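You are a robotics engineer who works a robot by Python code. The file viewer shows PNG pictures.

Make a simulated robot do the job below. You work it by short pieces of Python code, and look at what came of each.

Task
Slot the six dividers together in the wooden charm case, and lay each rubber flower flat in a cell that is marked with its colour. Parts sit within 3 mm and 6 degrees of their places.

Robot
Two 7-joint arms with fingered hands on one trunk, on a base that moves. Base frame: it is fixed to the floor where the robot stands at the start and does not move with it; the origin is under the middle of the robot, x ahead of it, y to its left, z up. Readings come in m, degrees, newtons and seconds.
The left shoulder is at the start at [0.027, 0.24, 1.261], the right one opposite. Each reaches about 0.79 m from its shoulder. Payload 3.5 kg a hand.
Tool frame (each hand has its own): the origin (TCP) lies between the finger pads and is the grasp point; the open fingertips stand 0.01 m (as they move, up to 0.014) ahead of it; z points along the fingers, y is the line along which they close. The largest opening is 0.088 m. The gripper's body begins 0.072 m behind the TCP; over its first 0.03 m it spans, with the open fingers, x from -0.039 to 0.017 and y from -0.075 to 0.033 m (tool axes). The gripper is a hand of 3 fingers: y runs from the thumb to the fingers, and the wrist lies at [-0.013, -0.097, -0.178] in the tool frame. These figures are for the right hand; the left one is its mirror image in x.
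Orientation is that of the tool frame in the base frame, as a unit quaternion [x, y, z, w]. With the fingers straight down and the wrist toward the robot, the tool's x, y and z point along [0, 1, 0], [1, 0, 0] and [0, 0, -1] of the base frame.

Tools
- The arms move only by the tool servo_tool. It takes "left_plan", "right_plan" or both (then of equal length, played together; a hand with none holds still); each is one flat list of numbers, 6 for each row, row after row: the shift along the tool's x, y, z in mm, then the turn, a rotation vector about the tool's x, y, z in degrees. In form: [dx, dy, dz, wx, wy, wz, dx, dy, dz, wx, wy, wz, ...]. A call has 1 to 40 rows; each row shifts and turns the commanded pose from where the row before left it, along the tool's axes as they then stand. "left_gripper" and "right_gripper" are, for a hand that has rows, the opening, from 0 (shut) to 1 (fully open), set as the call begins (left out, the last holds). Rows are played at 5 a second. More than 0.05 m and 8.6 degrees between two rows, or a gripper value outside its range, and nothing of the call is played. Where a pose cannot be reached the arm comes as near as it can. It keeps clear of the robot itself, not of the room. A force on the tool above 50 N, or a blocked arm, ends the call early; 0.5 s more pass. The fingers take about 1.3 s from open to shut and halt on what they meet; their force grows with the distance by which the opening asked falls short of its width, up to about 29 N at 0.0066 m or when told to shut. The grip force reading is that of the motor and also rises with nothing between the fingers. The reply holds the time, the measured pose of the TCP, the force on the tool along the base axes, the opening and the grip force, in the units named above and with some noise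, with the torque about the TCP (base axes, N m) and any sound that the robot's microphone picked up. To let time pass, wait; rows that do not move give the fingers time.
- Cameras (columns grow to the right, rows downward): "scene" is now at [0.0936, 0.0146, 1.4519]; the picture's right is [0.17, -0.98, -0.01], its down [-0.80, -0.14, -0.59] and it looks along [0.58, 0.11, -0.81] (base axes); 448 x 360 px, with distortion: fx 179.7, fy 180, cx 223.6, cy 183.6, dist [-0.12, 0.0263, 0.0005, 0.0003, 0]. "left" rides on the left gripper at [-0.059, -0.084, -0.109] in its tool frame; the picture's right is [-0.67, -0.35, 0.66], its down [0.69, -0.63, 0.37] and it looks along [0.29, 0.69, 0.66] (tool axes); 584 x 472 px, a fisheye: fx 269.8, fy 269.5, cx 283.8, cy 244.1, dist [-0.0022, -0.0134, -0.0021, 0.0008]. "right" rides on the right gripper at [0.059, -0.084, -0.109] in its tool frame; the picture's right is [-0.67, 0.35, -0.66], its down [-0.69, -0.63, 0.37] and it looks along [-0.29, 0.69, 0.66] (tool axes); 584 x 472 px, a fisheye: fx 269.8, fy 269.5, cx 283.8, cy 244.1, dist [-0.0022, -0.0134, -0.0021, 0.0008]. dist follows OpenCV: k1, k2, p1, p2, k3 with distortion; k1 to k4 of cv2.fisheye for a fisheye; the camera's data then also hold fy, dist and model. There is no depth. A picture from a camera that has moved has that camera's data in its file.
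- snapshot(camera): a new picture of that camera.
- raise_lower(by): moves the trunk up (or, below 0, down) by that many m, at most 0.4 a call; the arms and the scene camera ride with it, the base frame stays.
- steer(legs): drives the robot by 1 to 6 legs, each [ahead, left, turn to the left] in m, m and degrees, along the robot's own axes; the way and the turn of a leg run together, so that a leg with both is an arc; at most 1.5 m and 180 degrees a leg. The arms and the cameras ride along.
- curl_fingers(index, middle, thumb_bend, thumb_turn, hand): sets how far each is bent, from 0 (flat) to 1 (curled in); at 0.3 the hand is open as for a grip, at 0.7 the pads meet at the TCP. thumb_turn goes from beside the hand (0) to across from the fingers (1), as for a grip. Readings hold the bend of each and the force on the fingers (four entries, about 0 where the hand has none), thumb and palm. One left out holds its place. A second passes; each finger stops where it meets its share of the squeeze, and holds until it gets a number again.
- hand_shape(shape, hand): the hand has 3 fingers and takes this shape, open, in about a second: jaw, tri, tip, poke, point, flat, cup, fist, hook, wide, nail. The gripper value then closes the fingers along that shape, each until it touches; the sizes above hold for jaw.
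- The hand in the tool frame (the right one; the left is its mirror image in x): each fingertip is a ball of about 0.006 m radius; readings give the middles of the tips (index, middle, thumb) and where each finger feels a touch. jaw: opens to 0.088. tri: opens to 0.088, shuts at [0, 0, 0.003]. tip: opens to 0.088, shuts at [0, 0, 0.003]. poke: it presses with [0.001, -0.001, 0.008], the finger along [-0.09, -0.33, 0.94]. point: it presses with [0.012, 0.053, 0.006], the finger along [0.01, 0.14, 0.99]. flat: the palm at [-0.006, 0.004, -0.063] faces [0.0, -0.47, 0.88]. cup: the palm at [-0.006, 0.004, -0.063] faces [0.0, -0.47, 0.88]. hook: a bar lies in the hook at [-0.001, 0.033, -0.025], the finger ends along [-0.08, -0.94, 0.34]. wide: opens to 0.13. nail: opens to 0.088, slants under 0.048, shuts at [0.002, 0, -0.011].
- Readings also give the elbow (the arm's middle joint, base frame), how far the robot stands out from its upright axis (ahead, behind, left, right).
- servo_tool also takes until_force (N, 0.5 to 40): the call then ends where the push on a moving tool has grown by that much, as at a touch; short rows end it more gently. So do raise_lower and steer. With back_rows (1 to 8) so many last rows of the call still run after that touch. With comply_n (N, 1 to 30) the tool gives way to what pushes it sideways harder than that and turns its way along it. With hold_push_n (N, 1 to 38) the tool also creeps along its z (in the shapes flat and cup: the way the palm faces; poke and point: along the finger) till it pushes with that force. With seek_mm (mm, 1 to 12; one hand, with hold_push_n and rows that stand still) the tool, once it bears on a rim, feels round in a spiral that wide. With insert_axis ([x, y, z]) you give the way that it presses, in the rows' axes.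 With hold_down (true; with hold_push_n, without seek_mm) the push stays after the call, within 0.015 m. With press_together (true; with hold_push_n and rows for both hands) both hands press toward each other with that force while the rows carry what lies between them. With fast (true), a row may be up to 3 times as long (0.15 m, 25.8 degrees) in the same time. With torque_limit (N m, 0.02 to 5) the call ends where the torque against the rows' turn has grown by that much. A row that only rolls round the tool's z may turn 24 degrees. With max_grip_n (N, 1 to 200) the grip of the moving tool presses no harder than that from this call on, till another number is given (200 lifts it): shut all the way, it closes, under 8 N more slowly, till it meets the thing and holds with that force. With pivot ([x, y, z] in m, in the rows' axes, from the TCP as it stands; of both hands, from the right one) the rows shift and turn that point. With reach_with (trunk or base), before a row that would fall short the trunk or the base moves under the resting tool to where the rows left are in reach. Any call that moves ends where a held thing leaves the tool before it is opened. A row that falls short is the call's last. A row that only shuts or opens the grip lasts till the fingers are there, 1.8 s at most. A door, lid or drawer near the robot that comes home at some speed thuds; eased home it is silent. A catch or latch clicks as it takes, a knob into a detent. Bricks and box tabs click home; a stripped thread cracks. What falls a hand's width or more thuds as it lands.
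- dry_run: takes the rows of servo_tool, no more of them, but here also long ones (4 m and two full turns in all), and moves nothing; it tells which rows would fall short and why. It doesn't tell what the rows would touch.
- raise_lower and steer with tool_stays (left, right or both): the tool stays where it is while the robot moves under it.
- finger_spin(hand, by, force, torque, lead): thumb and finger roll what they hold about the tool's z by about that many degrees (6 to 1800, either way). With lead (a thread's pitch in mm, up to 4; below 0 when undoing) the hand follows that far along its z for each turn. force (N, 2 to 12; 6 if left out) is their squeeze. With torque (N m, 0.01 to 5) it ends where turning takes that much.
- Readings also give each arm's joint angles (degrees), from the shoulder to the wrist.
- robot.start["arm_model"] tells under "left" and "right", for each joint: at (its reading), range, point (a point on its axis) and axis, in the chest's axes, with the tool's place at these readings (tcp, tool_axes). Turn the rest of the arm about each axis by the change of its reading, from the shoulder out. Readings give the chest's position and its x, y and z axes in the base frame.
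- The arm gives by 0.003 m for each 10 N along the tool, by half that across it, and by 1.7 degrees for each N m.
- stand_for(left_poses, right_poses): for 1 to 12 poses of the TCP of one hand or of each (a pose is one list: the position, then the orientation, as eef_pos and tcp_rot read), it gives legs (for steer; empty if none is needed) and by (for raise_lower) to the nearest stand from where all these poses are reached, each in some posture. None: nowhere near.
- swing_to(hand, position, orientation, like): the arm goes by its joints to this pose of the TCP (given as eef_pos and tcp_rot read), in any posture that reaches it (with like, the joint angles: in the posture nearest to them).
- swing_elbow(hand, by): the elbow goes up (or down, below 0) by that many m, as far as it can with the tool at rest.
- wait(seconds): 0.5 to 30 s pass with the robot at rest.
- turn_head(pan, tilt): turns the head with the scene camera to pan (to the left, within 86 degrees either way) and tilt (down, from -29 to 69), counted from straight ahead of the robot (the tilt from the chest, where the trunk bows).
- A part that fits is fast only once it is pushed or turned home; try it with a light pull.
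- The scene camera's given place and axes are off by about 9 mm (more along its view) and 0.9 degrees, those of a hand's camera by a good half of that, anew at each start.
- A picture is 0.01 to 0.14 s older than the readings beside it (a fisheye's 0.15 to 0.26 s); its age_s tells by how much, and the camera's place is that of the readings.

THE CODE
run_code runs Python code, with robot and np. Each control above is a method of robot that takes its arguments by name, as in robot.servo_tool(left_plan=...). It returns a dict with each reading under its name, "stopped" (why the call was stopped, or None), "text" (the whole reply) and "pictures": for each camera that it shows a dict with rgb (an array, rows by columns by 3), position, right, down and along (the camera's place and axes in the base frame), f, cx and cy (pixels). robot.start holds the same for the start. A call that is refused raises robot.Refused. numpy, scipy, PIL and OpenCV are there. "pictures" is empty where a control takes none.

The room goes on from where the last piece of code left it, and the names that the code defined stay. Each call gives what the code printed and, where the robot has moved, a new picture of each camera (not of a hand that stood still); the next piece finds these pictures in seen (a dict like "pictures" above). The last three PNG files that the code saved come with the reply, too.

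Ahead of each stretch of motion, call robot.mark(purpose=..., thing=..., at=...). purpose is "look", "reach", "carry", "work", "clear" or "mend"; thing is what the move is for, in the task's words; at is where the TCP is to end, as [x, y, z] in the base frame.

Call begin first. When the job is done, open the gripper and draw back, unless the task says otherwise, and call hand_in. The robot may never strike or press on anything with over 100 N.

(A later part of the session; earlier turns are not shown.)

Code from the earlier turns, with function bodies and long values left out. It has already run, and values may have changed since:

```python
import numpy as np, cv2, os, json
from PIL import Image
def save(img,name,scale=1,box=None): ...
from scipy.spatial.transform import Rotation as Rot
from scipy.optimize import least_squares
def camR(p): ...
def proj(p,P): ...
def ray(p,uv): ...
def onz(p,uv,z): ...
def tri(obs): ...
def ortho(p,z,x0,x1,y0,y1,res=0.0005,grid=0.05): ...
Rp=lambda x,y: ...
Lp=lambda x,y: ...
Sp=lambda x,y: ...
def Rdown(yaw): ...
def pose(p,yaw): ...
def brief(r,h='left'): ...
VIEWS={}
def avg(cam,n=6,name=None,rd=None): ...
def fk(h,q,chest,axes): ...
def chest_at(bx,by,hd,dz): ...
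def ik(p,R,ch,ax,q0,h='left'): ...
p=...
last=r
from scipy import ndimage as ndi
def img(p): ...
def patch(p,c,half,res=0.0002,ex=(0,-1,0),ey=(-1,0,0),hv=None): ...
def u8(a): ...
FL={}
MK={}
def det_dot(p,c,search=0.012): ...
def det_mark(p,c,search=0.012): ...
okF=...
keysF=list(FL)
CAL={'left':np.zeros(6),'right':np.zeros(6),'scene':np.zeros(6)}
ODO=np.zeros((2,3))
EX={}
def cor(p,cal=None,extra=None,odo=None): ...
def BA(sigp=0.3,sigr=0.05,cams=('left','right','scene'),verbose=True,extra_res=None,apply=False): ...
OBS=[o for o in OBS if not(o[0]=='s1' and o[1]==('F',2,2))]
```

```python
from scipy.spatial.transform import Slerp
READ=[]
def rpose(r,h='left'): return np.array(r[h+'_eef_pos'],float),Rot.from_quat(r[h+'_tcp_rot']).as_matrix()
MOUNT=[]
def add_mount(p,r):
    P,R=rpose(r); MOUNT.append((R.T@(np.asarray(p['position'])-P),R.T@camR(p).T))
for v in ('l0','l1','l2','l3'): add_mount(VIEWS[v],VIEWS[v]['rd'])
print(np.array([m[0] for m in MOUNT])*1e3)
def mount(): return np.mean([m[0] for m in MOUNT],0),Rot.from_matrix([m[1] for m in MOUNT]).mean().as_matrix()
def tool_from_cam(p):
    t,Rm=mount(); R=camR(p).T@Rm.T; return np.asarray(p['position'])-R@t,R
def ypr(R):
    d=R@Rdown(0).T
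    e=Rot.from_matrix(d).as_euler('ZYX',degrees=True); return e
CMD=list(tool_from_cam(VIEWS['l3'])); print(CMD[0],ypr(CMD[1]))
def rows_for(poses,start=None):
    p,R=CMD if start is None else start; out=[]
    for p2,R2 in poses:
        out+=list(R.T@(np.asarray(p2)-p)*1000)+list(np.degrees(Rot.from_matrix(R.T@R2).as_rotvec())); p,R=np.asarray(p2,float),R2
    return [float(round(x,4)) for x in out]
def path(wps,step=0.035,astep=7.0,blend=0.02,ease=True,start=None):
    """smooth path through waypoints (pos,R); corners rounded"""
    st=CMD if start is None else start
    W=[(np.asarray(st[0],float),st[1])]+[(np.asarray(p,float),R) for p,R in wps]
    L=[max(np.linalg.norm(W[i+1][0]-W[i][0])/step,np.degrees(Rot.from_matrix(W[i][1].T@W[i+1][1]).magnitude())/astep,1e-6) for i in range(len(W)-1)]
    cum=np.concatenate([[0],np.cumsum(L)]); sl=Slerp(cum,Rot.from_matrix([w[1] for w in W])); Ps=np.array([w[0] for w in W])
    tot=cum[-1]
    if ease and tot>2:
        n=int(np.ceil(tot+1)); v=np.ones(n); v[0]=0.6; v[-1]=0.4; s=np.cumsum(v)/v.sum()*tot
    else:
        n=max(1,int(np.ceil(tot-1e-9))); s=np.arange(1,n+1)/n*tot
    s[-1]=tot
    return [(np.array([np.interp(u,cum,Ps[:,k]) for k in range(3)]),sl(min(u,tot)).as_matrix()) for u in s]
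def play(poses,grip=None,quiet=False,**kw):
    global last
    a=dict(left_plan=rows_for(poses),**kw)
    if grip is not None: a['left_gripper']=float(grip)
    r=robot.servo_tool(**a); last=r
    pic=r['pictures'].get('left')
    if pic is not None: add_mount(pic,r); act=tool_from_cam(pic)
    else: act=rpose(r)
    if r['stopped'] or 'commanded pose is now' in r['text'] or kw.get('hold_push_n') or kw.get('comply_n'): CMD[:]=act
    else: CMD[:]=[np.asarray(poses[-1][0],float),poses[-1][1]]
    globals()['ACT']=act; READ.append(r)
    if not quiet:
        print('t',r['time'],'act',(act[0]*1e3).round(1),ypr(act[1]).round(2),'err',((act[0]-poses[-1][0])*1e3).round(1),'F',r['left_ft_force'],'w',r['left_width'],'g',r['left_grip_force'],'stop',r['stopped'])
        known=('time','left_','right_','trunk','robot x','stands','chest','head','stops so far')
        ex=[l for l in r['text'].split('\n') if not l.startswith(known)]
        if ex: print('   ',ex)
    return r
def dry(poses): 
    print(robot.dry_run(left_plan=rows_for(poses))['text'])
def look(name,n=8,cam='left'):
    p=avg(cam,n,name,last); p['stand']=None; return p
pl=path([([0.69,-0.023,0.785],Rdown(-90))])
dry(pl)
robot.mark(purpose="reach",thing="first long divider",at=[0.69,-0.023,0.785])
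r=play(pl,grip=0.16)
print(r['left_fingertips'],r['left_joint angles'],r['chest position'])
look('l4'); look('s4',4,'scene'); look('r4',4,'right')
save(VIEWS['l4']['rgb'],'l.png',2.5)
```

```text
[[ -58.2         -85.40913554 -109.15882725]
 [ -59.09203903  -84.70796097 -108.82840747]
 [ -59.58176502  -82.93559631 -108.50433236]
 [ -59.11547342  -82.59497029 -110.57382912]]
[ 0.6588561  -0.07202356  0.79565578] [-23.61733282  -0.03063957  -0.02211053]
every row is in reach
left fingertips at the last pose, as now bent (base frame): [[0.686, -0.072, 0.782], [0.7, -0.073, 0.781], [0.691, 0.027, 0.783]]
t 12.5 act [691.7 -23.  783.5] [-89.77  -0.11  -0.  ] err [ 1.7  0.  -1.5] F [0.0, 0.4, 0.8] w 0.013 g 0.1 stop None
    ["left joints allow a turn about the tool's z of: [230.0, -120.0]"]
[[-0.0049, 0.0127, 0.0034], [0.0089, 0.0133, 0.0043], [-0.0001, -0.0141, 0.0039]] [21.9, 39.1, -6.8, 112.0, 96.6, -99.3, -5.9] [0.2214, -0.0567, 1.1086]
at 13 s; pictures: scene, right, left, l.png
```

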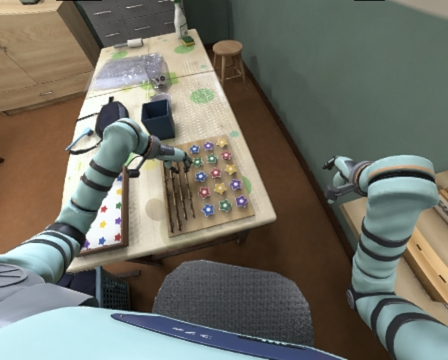

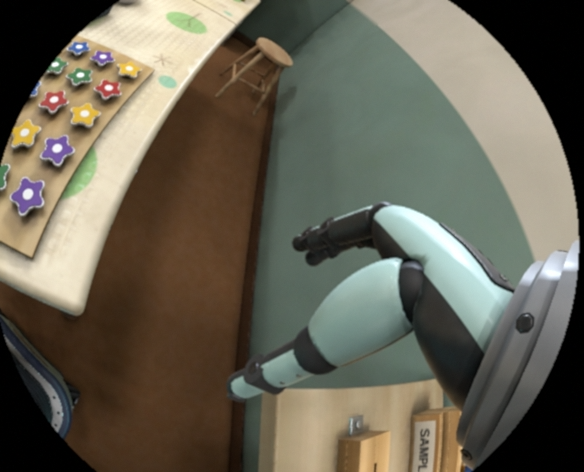

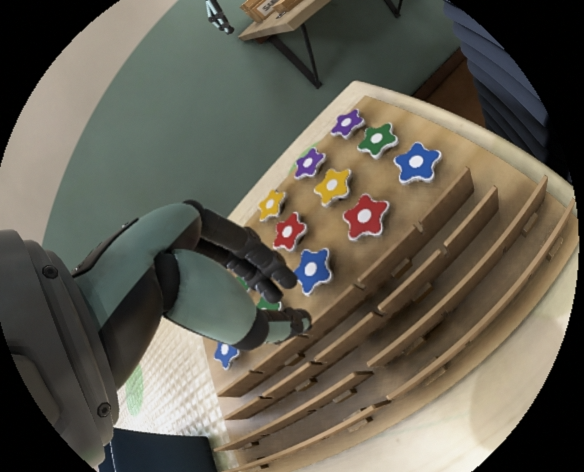

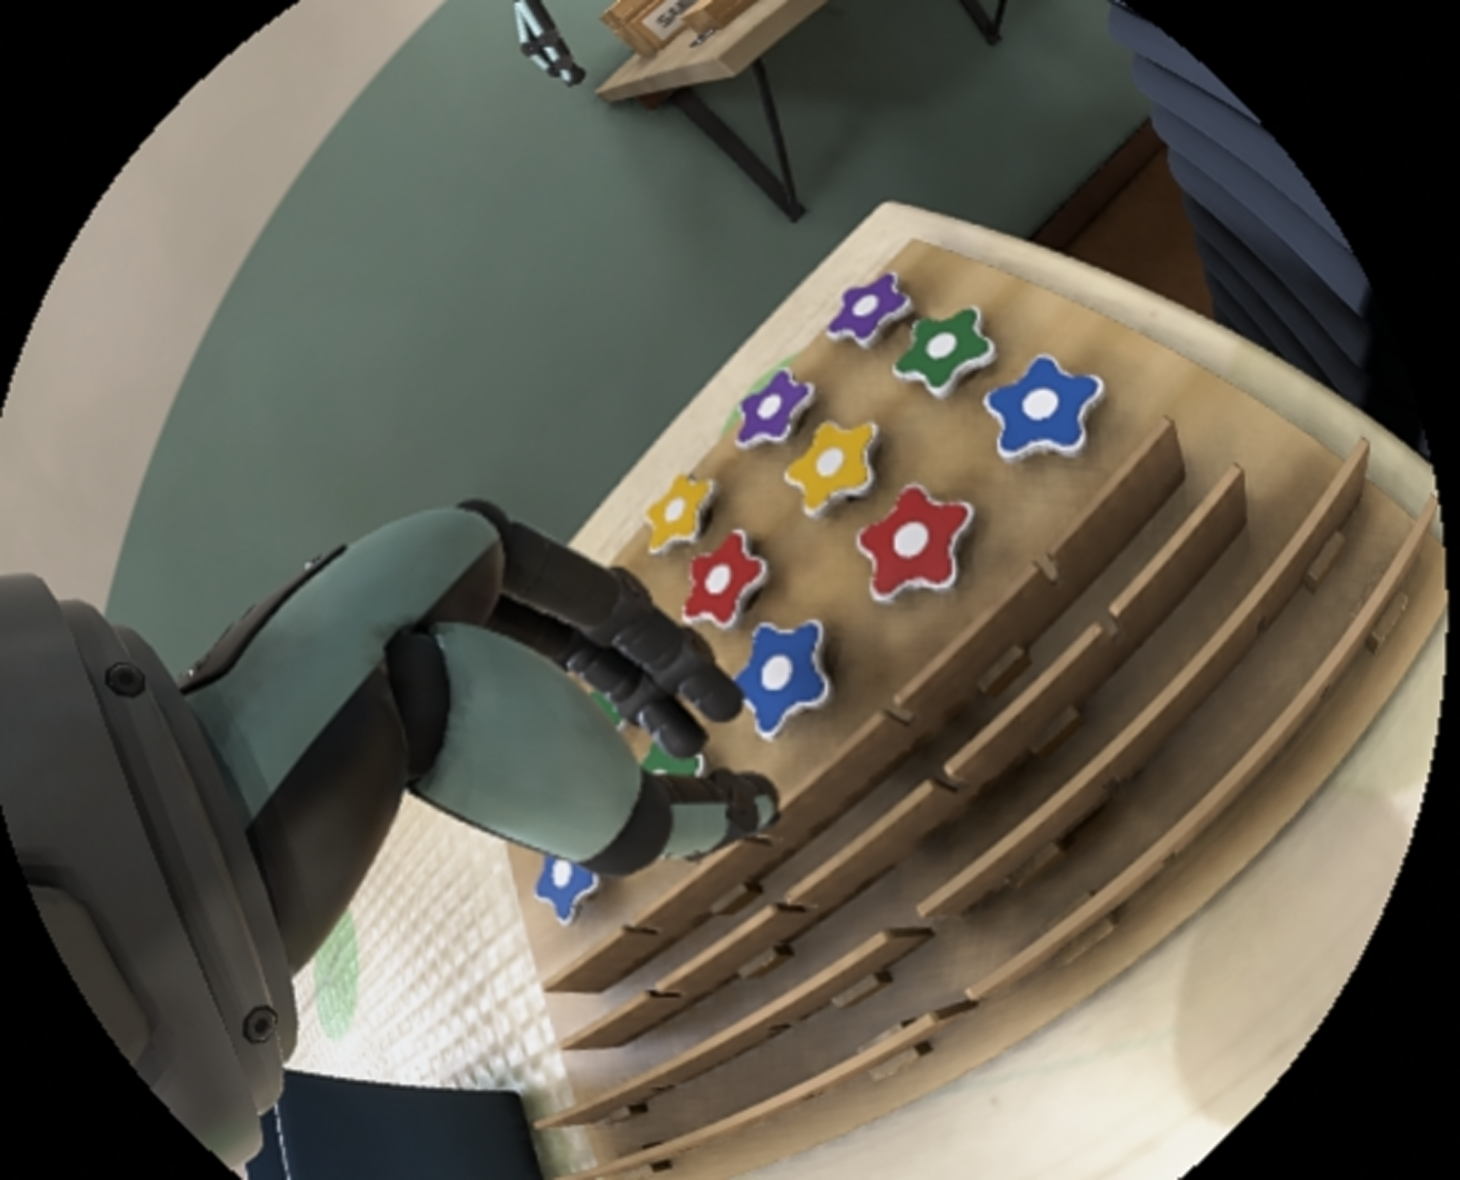

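```python
import time
for v in ('l1','l2','l3','l4','r3','r4','s3','s4'): print(v,VIEWS[v]['position']*1e3,VIEWS[v]['spread']*1e3,VIEWS[v]['imstd'],VIEWS[v]['age_s'])
print(r['pictures']['left']['position'],r['pictures']['left']['age_s'],seen['left']['position'],seen['left']['age_s'])
for i in range(3):
    s=robot.snapshot(camera='left')['pictures']['left']; print(s['position'],s['right'],s['age_s']); time.sleep(0.3)
p=look('l4b'); 
print(cv2.phaseCorrelate(VIEWS['l4']['rgbf'][100:260,300:450].mean(2),p['rgbf'][100:260,300:450].mean(2)))
print(cv2.phaseCorrelate(r['pictures']['left']['rgb'][100:260,300:450].mean(2).astype(np.float32),p['rgbf'][100:260,300:450].mean(2)))
```

```text
l1 [353.5 102.4 903.8] [0. 0. 0.] 4.761154 0.249
l2 [511.4 -49.6 902.4] [0. 0. 0.] 5.100812 0.238
l3 [558.3 -92.4 904.9] [0. 0. 0.] 5.8828278 0.236
l4 [632.2  61.  893.5] [0. 0. 0.] 5.103968 0.26
r3 [ 443.1 -306.8  978.3] [0. 0. 0.] 6.3015695 0.246
r4 [ 447.3 -306.8  977.2] [0. 0. 0.] 4.039984 0.236
s3 [ 350.2  -99.4 1280.5] [0. 0. 0.] 0.6906967 0.035
s4 [ 353.9  -98.1 1280.2] [0. 0. 0.] 0.6032736 0.026
Traceback (most recent call last):
  File "code20", line 4, in <module>
    print(r['pictures']['left']['position'],r['pictures']['left']['age_s'],seen['left']['position'],seen['left']['age_s'])
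          ~~~~~~~~~~~~~^^^^^^^^
KeyError: 'left'
at 13 s; pictures: none, as the robot has not moved
```

```python
print(r['pictures'].keys(), seen.keys()); print(r['text'])
print(seen['left']['position'],seen['left']['age_s'])
for i in range(3):
    s=robot.snapshot(camera='left')['pictures']['left']; print(s['position'],s['right'],s['age_s']); time.sleep(0.3)
p=look('l4b'); 
print(cv2.phaseCorrelate(VIEWS['l4']['rgbf'][100:260,300:450].mean(2),p['rgbf'][100:260,300:450].mean(2)))
p=look('r4b',4,'right'); print(p['position'])
print(cv2.phaseCorrelate(VIEWS['r4']['rgbf'][30:260,30:150].mean(2),p['rgbf'][30:260,30:150].mean(2)))
print(cv2.phaseCorrelate(VIEWS['r3']['rgbf'][30:260,30:150].mean(2),p['rgbf'][30:260,30:150].mean(2)))
```

```text
dict_keys([]) dict_keys(['scene', 'right', 'left'])
time: 12.5
left_eef_pos: [0.6917, -0.023, 0.7835]
left_tcp_rot: [1.0, 0.002, 0.0, 0.001]
left_ft_force: [0.0, 0.4, 0.8]
left_torque: [0.01, -0.03, 0.03]
left_width: 0.013
left_grip_force: 0.1
left_shape: jaw
left_bend: [0.64, 0.64, 0.64, 1.0]
left_finger forces: [0.0, 0.0, 0.0, 0.0, 0.1, 0.0]
left_fingertips: [[-0.0049, 0.0127, 0.0034], [0.0089, 0.0133, 0.0043], [-0.0001, -0.0141, 0.0039]]
left_joint angles: [21.9, 39.1, -6.8, 112.0, 96.6, -99.3, -5.9]
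left_elbow: [0.5131, 0.2729, 0.875]
right_eef_pos: [0.5016, -0.3929, 0.8683]
right_tcp_rot: [0.837, 0.547, -0.002, 0.0]
right_ft_force: [0.4, -0.1, -0.2]
right_torque: [-0.02, 0.0, -0.02]
right_width: 0.0878
right_grip_force: 0.2
right_shape: jaw
right_bend: [0.3, 0.3, 0.3, 0.97]
right_finger forces: [0.0, 0.0, 0.0, 0.0, 0.0, 0.1]
right_fingertips: [[0.005, 0.0488, 0.0013], [-0.0094, 0.0499, 0.0029], [0.0001, -0.0496, 0.0006]]
right_joint angles: [23.5, 14.6, -6.4, 140.3, 69.5, -151.1, 83.1]
right_elbow: [0.2291, -0.3901, 0.8201]
left joints allow a turn about the tool's z of: [230.0, -120.0]
trunk travel left (down, up): [-0.187, 0.267]
robot x, y, heading: [0.1929, -0.0486, -23.5]
stands out: [0.484, 0.26, 0.493, 0.362]
chest position: [0.2214, -0.0567, 1.1086]
chest axes: [[0.9, -0.3921, -0.1905], [0.3993, 0.9168, -0.0005], [0.1748, -0.0756, 0.9817]]
head pan, tilt: [10.0, 51.7]
stops so far: 1
[0.6322 0.061  0.8935] 0.26
[0.6322 0.061  0.8935] [-0.672   0.344  -0.6557] 0.26
[0.6322 0.061  0.8935] [-0.672   0.344  -0.6557] 0.26
[0.6322 0.061  0.8935] [-0.672   0.344  -0.6557] 0.26
((-0.0071531382808984745, -0.004218216959642973), 0.9974529900550843)
[ 0.4473 -0.3068  0.9772]
((-0.01120075065889381, 0.00947852781455083), 0.9968464465273751)
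((0.7760735370619045, 0.033074372364851), 1.0539470961358812)
at 13 s; pictures: none, as the robot has not moved
```

```python
for v in ('l4b','r4b'): VIEWS.pop(v)
SIG={'l0':(0.1,0.02),'r0':(0.1,0.02),'s0':(0.1,0.02),'l1':(0.7,0.1),'r1':(0.7,0.1),'s1':(0.3,0.05),'l2':(3,.4),'r2':(3,.4),'s2':(1,.1),'l3':(3,.4),'r3':(3,.4),'s3':(1,.1),'l4':(0.4,0.08),'r4':(0.3,0.05),'s4':(0.2,0.03)}
import inspect
def BA(cams=('left','right','scene'),verbose=True,extra_res=None,apply=False,odosig=(2,2,0.2),skip=()):
    obs=[o for o in OBS if VIEWS[o[0]]['cam'] in cams and o[0] not in skip]
    vs=sorted({o[0] for o in obs})
    byv={v:[o for o in obs if o[0]==v] for v in vs}
    def unpack(x):
        cal={c:x[6*i:6*i+6] for i,c in enumerate(('left','right','scene'))}
        F={k:np.array([x[18+2*n]*1e-3,x[19+2*n]*1e-3,x[48]*1e-3]) for n,k in enumerate(keysF)}
        cx,cy,cz,th,px,py=x[49:55]; c,s=np.cos(np.radians(th)),np.sin(np.radians(th))
        M={(i,j):np.array([cx+c*(i-2)*px-s*(1-j)*py,cy+s*(i-2)*px+c*(1-j)*py,cz])*1e-3 for i in range(5) for j in range(3)}
        ex={v:x[61+6*n:67+6*n] for n,v in enumerate(vs)}
        return cal,F,M,ex,x[55:61].reshape(2,3)
    def f(x,parts=False):
        cal,F,M,ex,odo=unpack(x); res=[]; pr={}
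        for v in vs:
            p=cor(VIEWS[v],cal[VIEWS[v]['cam']],ex[v],odo)
            X=np.array([(F if o[1][0]=='F' else M)[o[1][1:]] for o in byv[v]])
            e=proj(p,X)-np.array([o[2] for o in byv[v]]); pr[v]=e
            sp,sr=SIG.get(v,(0.15,0.03))
            res.append(e.ravel()/0.1); res.append(ex[v]/np.array([sp]*3+[sr]*3))
        for c in cal: res.append(cal[c]/(np.array([3,3,4,.4,.4,.4])*(1.8 if c=='scene' else 1)))
        res.append((odo/np.array(odosig)).ravel())
        if extra_res: res.append(extra_res(cal,F,M))
        return pr if parts else np.concatenate(res)
    x0=np.concatenate([CAL['left'],CAL['right'],CAL['scene'],np.array([FL[k][:2] for k in keysF]).ravel()*1e3,[FL[(0,0)][2]*1e3],list(MK[(2,1)]*1e3)+[0,58.5,58.5],ODO.ravel(),np.concatenate([EX.get(v,np.zeros(6)) for v in vs])])
    s=least_squares(f,x0,loss='soft_l1',f_scale=2)
    cal,F,M,ex,odo=unpack(s.x); cov=np.linalg.pinv(s.jac.T@s.jac); sd=np.sqrt(np.diag(cov))
    if verbose:
        pr=f(s.x,True); print('cost',round(s.cost,1),len(s.fun))
        for v in vs: print(v,len(pr[v]),'rms %.2f'%np.sqrt((pr[v]**2).mean()),ex[v].round(2))
        for i,c in enumerate(cal): print(c,cal[c].round(2),sd[6*i:6*i+6].round(2))
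        print('odo',odo.round(2).tolist())
        print('zF',s.x[48].round(2),sd[48].round(2),'F00',F[(0,0)].round(4),sd[18:20].round(2),'case',s.x[49:55].round(2),sd[49:55].round(2))
    if apply:
        CAL.update(cal); FL.update(F); MK.update(M); EX.update(ex); ODO[:]=odo
        globals()['CASE']=s.x[49:55].copy()
    return cal,F,M,s.x[49:55],ex
def addF(v,ids,search=0.016,usecor=False):
    global OBS
    OBS=[o for o in OBS if not(o[0]==v and o[1][0]=='F')]; out=[]
    p=cor(VIEWS[v]) if usecor else VIEWS[v]
    for k in ids:
        d=det_dot(p,FL[keysF[k]],search)
        if d and d[1]>25 and 5.5<d[2]<7.3: OBS.append((v,('F',)+keysF[k],proj(p,d[0])[0])); out.append((k,round(float(d[2]),1)))
    print(v,out)
addF('l4',[0,1,2,3,4,5,6,7,8]); addF('r4',[2,4,5,7,8,10,11,13,14]); addF('s4',[0,1,2,3,4,5,7,8,10,11,13,14])
res=BA(apply=True)
def toolpt(p,x,rd=None):
    P,R=tool_from_cam(p); return P+np.atleast_2d(x)@R.T
def draw_tips(v,sc=6,box=(230,200,380,420)):
    p=VIEWS[v]; im=cv2.resize(p['rgb'][box[1]:box[3],box[0]:box[2]],None,fx=sc,fy=sc,interpolation=cv2.INTER_CUBIC)
    im=u8(255*(im/255.)**0.7)
    for pc,col in ((p,(255,0,0)),(cor(p),(0,255,0))):
        for X in toolpt(p,p['rd']['left_fingertips']):
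            d=X-pc['position']; d/=np.linalg.norm(d); a=np.cross(d,[0,0,1]); a/=np.linalg.norm(a); b=np.cross(d,a)
            t=np.linspace(0,2*np.pi,40)[:,None]; uv=proj(pc,X+0.006*(np.cos(t)*a+np.sin(t)*b))
            cv2.polylines(im,[np.round(((uv-box[:2])+.5)*sc-.5).astype(np.int32)],True,col,1)
    return im
MOUNT.extend([(np.array([-0.059,-0.084,-0.109]),mount()[1])]*8)
Image.fromarray(np.concatenate([draw_tips('l1',5),draw_tips('l4',5)],1)).save('a.png')
```

```text
l4 [(0, 6.8), (1, 6.8), (2, 6.9), (3, 6.8), (4, 6.8), (5, 6.8), (6, 6.8), (7, 6.8), (8, 6.7)]
r4 [(2, 6.8), (4, 6.6), (5, 6.8), (7, 6.9), (8, 6.7), (10, 6.8), (11, 7.0), (13, 6.8), (14, 6.6)]
s4 [(0, 6.1), (1, 6.0), (2, 6.2), (3, 6.4), (4, 5.9), (5, 6.3), (7, 6.3), (8, 5.9), (10, 6.2), (11, 6.0), (13, 6.1), (14, 5.9)]
cost 72.5 548
l0 20 rms 0.06 [-0.01 -0.   -0.    0.    0.   -0.  ]
l1 7 rms 0.02 [ 0.34  0.16  0.05 -0.01 -0.01  0.08]
l2 16 rms 0.05 [-1.51 -0.4   1.31  0.03 -0.02 -0.11]
l3 14 rms 0.03 [ 4.56 -0.04 -2.53  0.12  0.29  0.01]
l4 9 rms 0.05 [-0.05 -0.01  0.04 -0.07  0.   -0.02]
r0 22 rms 0.06 [-0.02 -0.01  0.02 -0.01 -0.    0.  ]
r1 14 rms 0.05 [ 2.46 -0.37 -1.38  0.15  0.   -0.1 ]
r2 14 rms 0.03 [ 1.2  -0.    0.46 -0.04 -0.07  0.04]
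r3 9 rms 0.02 [ 7.52  0.69 -2.75 -0.1   0.35 -0.1 ]
r4 9 rms 0.03 [ 0.04  0.17  0.02  0.03 -0.01  0.02]
s0 12 rms 0.07 [-0.01  0.   -0.01  0.    0.01  0.  ]
s1 17 rms 0.05 [ 0.11  0.18 -0.12  0.05 -0.01  0.02]
s2 23 rms 0.05 [-0.09  0.11  0.47 -0.01 -0.05 -0.  ]
s3 19 rms 0.05 [-0.04 -0.35  0.42 -0.    0.    0.  ]
s4 12 rms 0.05 [-0.04 -0.06  0.03 -0.02  0.   -0.01]
left [ 1.38 -3.52 -3.84 -0.29 -0.01  0.  ] [1.63 1.05 1.58 0.13 0.09 0.14]
right [-0.29 -6.16 -0.45  0.46  0.17  0.17] [1.68 1.23 1.8  0.13 0.09 0.14]
scene [ 6.28  2.5  17.32 -0.3   0.59 -0.19] [1.45 1.44 2.13 0.07 0.11 0.18]
odo [[1.27, 0.1, -0.03], [-0.51, 0.28, -0.02]]
zF 723.24 2.41 F00 [ 0.5644 -0.0795  0.7232] [0.6  0.71] case [660.64 285.77 708.49  -0.17  56.75  57.02] [1.44 1.09 2.49 0.21 0.16 0.18]
at 13 s; pictures: a.png
```

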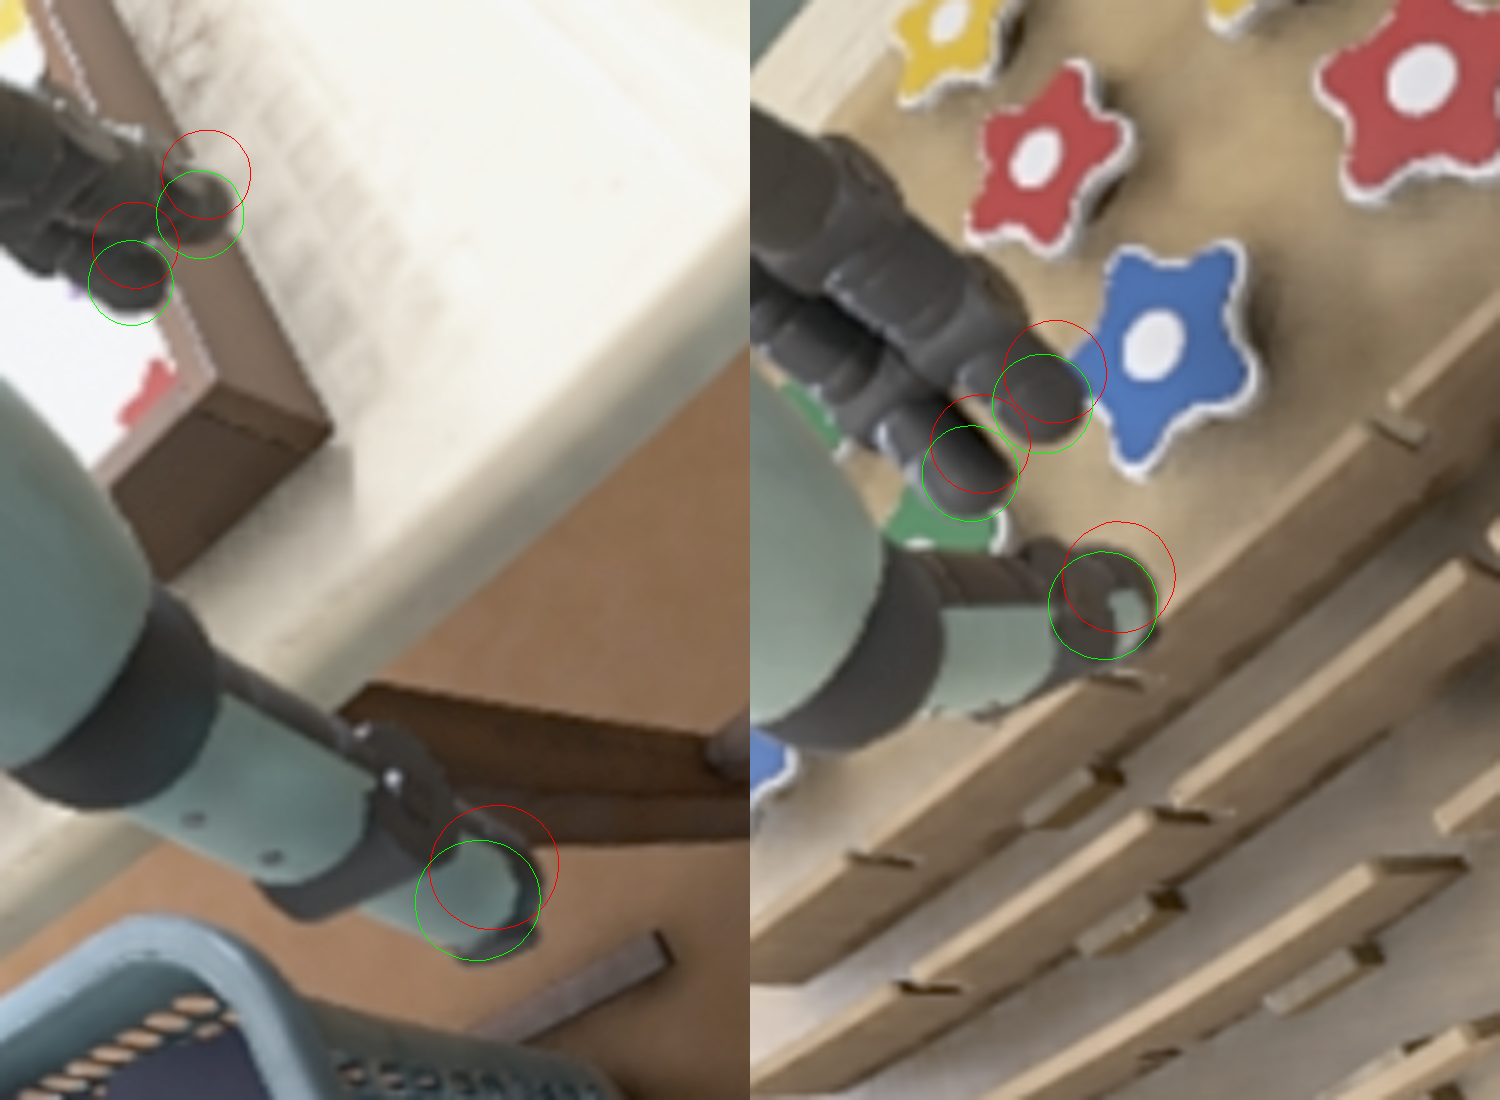

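```python
TIPS=[('l1',0,(200,208),0.7),('l1',1,(131,277),0.7),('l1',2,(478,900),1.3),('l4',0,(292,398),0.7),('l4',1,(221,470),0.7),('l4',2,(356,601),1.3)]
TIPS=[(v,i,((np.array(u)+.5)/5-.5+[230,200]),s) for v,i,u,s in TIPS]
def tipres(cal,F,M):
    out=[]
    for v,i,u,s in TIPS:
        p=dict(VIEWS[v],stand=None); X=toolpt(p,p['rd']['left_fingertips'][i])
        out.append((proj(cor(p,cal['left']),X)[0]-u)/s)
    return np.concatenate(out)
res=BA(apply=True,extra_res=tipres); print(tipres(CAL,0,0).round(1))
def V(v): return cor(VIEWS[v],extra=EX.get(v))
q=lambda x,y,s=2.5,o=(0,0):((x+.5)/s-.5+o[0],(y+.5)/s-.5+o[1])
l1q=lambda x,y:q(x,y,5,(250,10)); r1q=lambda x,y:q(x,y,5,(60,0))
print('L1 near top',tri([(V('l4'),q(1172,420)),(V('l3'),q(1072,1141)),(V('l1'),l1q(815,405))]))
print('L1 near bot',tri([(V('l4'),q(1185,476)),(V('l3'),q(1093,1108)),(V('l1'),l1q(860,503))]))
print('L1 far top',tri([(V('l4'),q(548,990)),(V('l1'),l1q(243,277))]))
print('L2 near top',tri([(V('l4'),q(1241,467)),(V('l2'),q(950,942)),(V('l1'),l1q(743,477))]))
print('S near top 3',tri([(V('l4'),q(1367,440)),(V('l2'),q(962,1087)),(V('l1'),l1q(770,610))]))
print('S near top 4',tri([(V('l2'),q(897,1141)),(V('l1'),l1q(683,710))]))
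a,_=patch(V('l4'),[0.69,0.0,0.737],0.08,0.00025,ex=(1,0,0),ey=(0,-1,0),hv=0.08)
def lab(im,P,k0,k1,step=0.01):
    im=u8(im).copy()
    a=P[0,:,k0]; b=P[:,0,k1]
    for v in np.arange(np.ceil(a.min()/step)*step,a.max(),step):
        c=int(np.argmin(abs(a-v))); cv2.line(im,(c,0),(c,8),(255,0,0),1); cv2.putText(im,'%d'%round(v*1e3),(c-12,20),0,0.35,(255,0,0),1)
    for v in np.arange(np.ceil(b.min()/step)*step,b.max(),step):
        c=int(np.argmin(abs(b-v))); cv2.line(im,(0,c),(8,c),(255,0,0),1); cv2.putText(im,'%d'%round(v*1e3),(10,c+4),0,0.35,(255,0,0),1)
    return im
ims=[lab(*patch(V(v),[0.69,0.01,0.737],0.19,0.00025,ex=(1,0,0),ey=(0,-1,0),hv=0.055),0,1) for v in ('l4','l2','l3')]
Image.fromarray(np.concatenate(ims,0)).save('a.png')
```

```text
cost 76.1 560
l0 20 rms 0.06 [-0.   -0.01 -0.   -0.    0.   -0.  ]
l1 7 rms 0.02 [ 0.36  0.14  0.06 -0.01 -0.01  0.08]
l2 16 rms 0.05 [-1.47 -0.51  1.32  0.04 -0.02 -0.1 ]
l3 14 rms 0.03 [ 4.59 -0.19 -2.52  0.13  0.29  0.01]
l4 9 rms 0.05 [-0.12  0.08  0.06 -0.07  0.01 -0.03]
r0 22 rms 0.06 [-0.03 -0.01  0.02 -0.01  0.    0.  ]
r1 14 rms 0.05 [ 2.44 -0.34 -1.34  0.15 -0.   -0.1 ]
r2 14 rms 0.03 [ 1.22 -0.01  0.46 -0.04 -0.07  0.04]
r3 9 rms 0.02 [ 7.53  0.65 -2.74 -0.1   0.34 -0.11]
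r4 9 rms 0.03 [ 0.05  0.14  0.02  0.02 -0.01  0.01]
s0 12 rms 0.07 [-0.01  0.   -0.01  0.    0.01  0.  ]
s1 17 rms 0.05 [ 0.1   0.19 -0.11  0.05 -0.01  0.03]
s2 23 rms 0.05 [-0.08  0.12  0.46 -0.01 -0.05 -0.  ]
s3 19 rms 0.05 [-0.02 -0.36  0.39 -0.    0.    0.  ]
s4 12 rms 0.05 [-0.04 -0.07  0.03 -0.02  0.   -0.01]
left [ 1.11 -3.32 -3.75 -0.31 -0.02 -0.02] [0.29 0.47 0.79 0.12 0.08 0.12]
right [-0.52 -6.38 -0.55  0.47  0.16  0.15] [1.02 0.73 1.05 0.12 0.08 0.13]
scene [ 6.03  2.35 17.42 -0.3   0.59 -0.22] [1.3  0.98 1.26 0.07 0.11 0.16]
odo [[1.55, -0.02, -0.03], [-0.44, 0.24, -0.02]]
zF 723.35 0.74 F00 [ 0.5646 -0.0794  0.7234] [0.52 0.53] case [660.98 285.8  708.62  -0.19  56.73  57.01] [1.3  0.89 0.9  0.19 0.16 0.18]
[-0.4 -0.4 -0.4 -0.6 -0.5 -2.   0.6  1.3  0.3  0.6 -0.1  0.5]
L1 near top (array([ 0.55135988, -0.02950692,  0.73934946]), [array([-0.9, -0.5]), array([-1. ,  0.7]), array([0.5, 0.4])])
L1 near bot (array([ 0.55164042, -0.02927003,  0.71116436]), [array([-1.1, -0.3]), array([-1.3,  1.1]), array([0.8, 0.4])])
L1 far top (array([ 0.82893654, -0.0237505 ,  0.73916359]), [array([-0.3, -0.7]), array([-0.2,  0.3])])
L2 near top (array([ 0.55079988, -0.00448784,  0.74015683]), [array([-0.6, -1. ]), array([-0.4, -0.1]), array([-0.1,  0.7])])
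S near top 3 (array([0.52004594, 0.01994455, 0.7407473 ]), [array([-0.7, -0.8]), array([-0.6,  0.1]), array([-0. ,  0.6])])
S near top 4 (array([0.51991801, 0.04436737, 0.73958448]), [array([-0.1,  0. ]), array([0.1, 0. ])])
at 13 s; pictures: a.png
```

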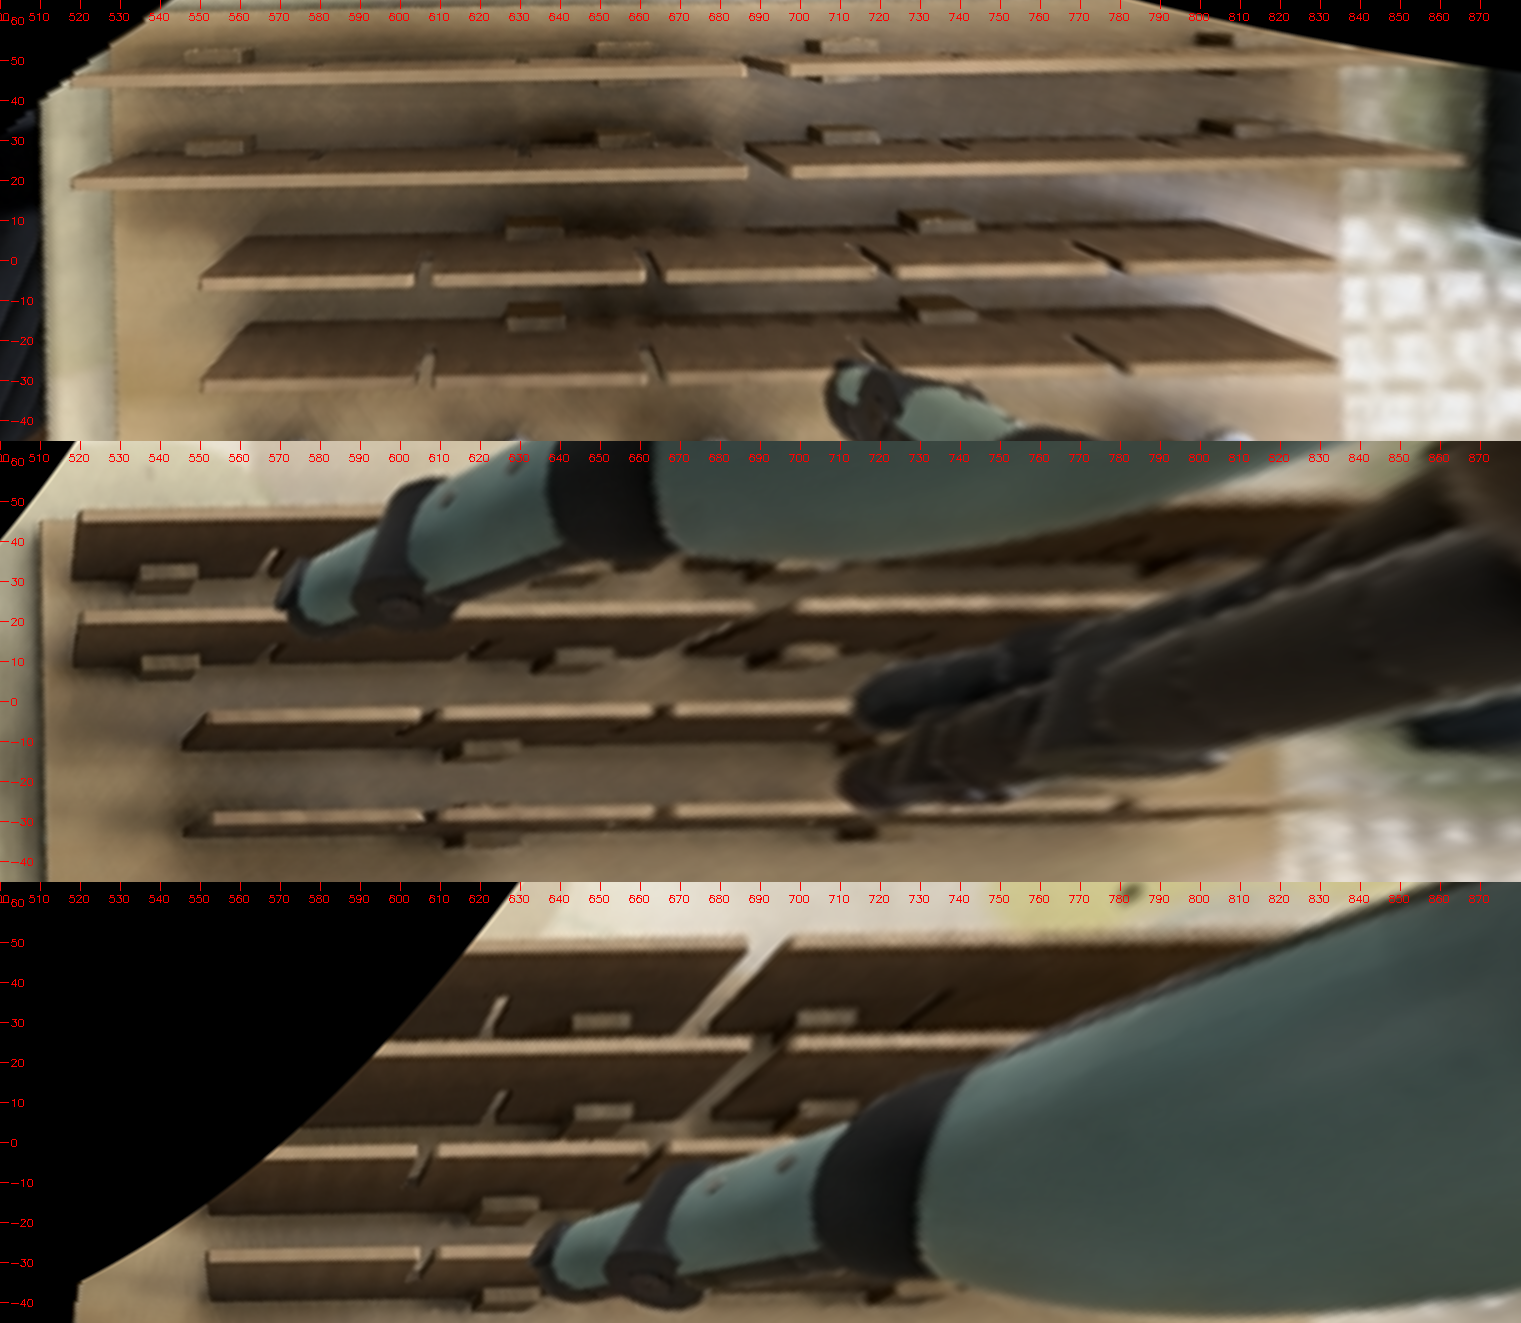

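```python
ims=[lab(*patch(V(v),[0.69,0.01,0.7395],0.19,0.00025,ex=(1,0,0),ey=(0,-1,0),hv=0.045),0,1) for v in ('l4','l2','l3')]
th=np.radians(1.05); d=np.array([np.cos(th),np.sin(th),0])
ims.append(lab(*patch(V('l4'),[0.69,-0.0248,0.725],0.19,0.00025,ex=d,ey=(0,0,-1),hv=0.022),0,2))
ims.append(lab(*patch(V('l3'),[0.69,-0.0278,0.725],0.19,0.00025,ex=d,ey=(0,0,-1),hv=0.022),0,2))
ims.append(lab(*patch(V('l3'),[0.69,0.0455,0.725],0.19,0.00025,ex=d,ey=(0,0,-1),hv=0.022),0,2))
Image.fromarray(np.concatenate(ims,0)).save('a.png')
```

```text
at 13 s; pictures: a.png
```

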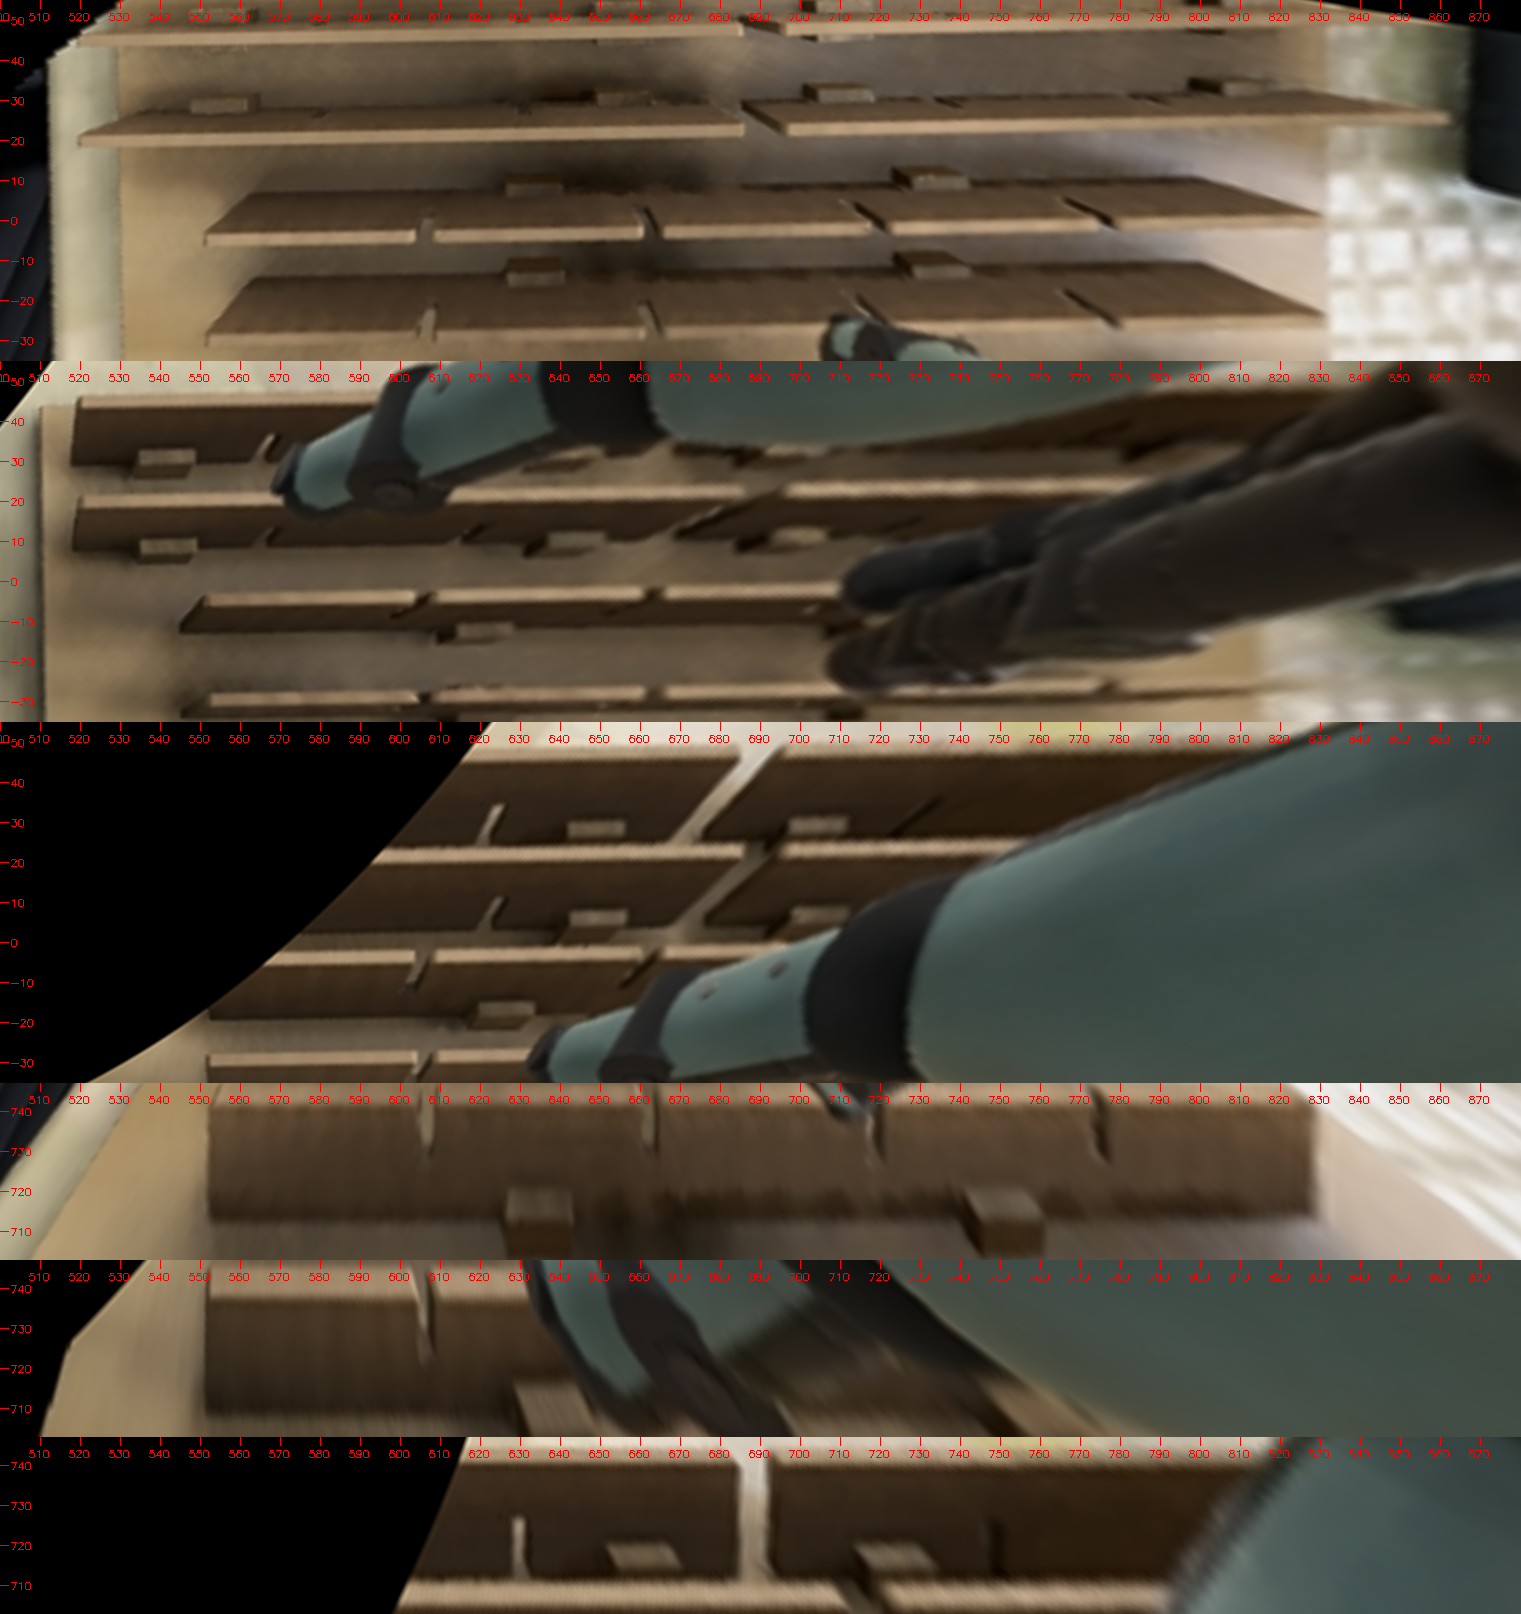

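```python
def gam(im,g=0.6): return u8(255*(np.clip(im,0,255)/255.)**g)
save(gam(VIEWS['l2']['rgbf']),'a.png',9,(110,325,230,472))
save(gam(VIEWS['l3']['rgbf']),'b.png',12,(125,405,215,472))
save(gam(img(VIEWS['l0'])),'c.png',7,(220,190,370,380))
```

```text
at 13 s; pictures: a.png, b.png, c.png
```

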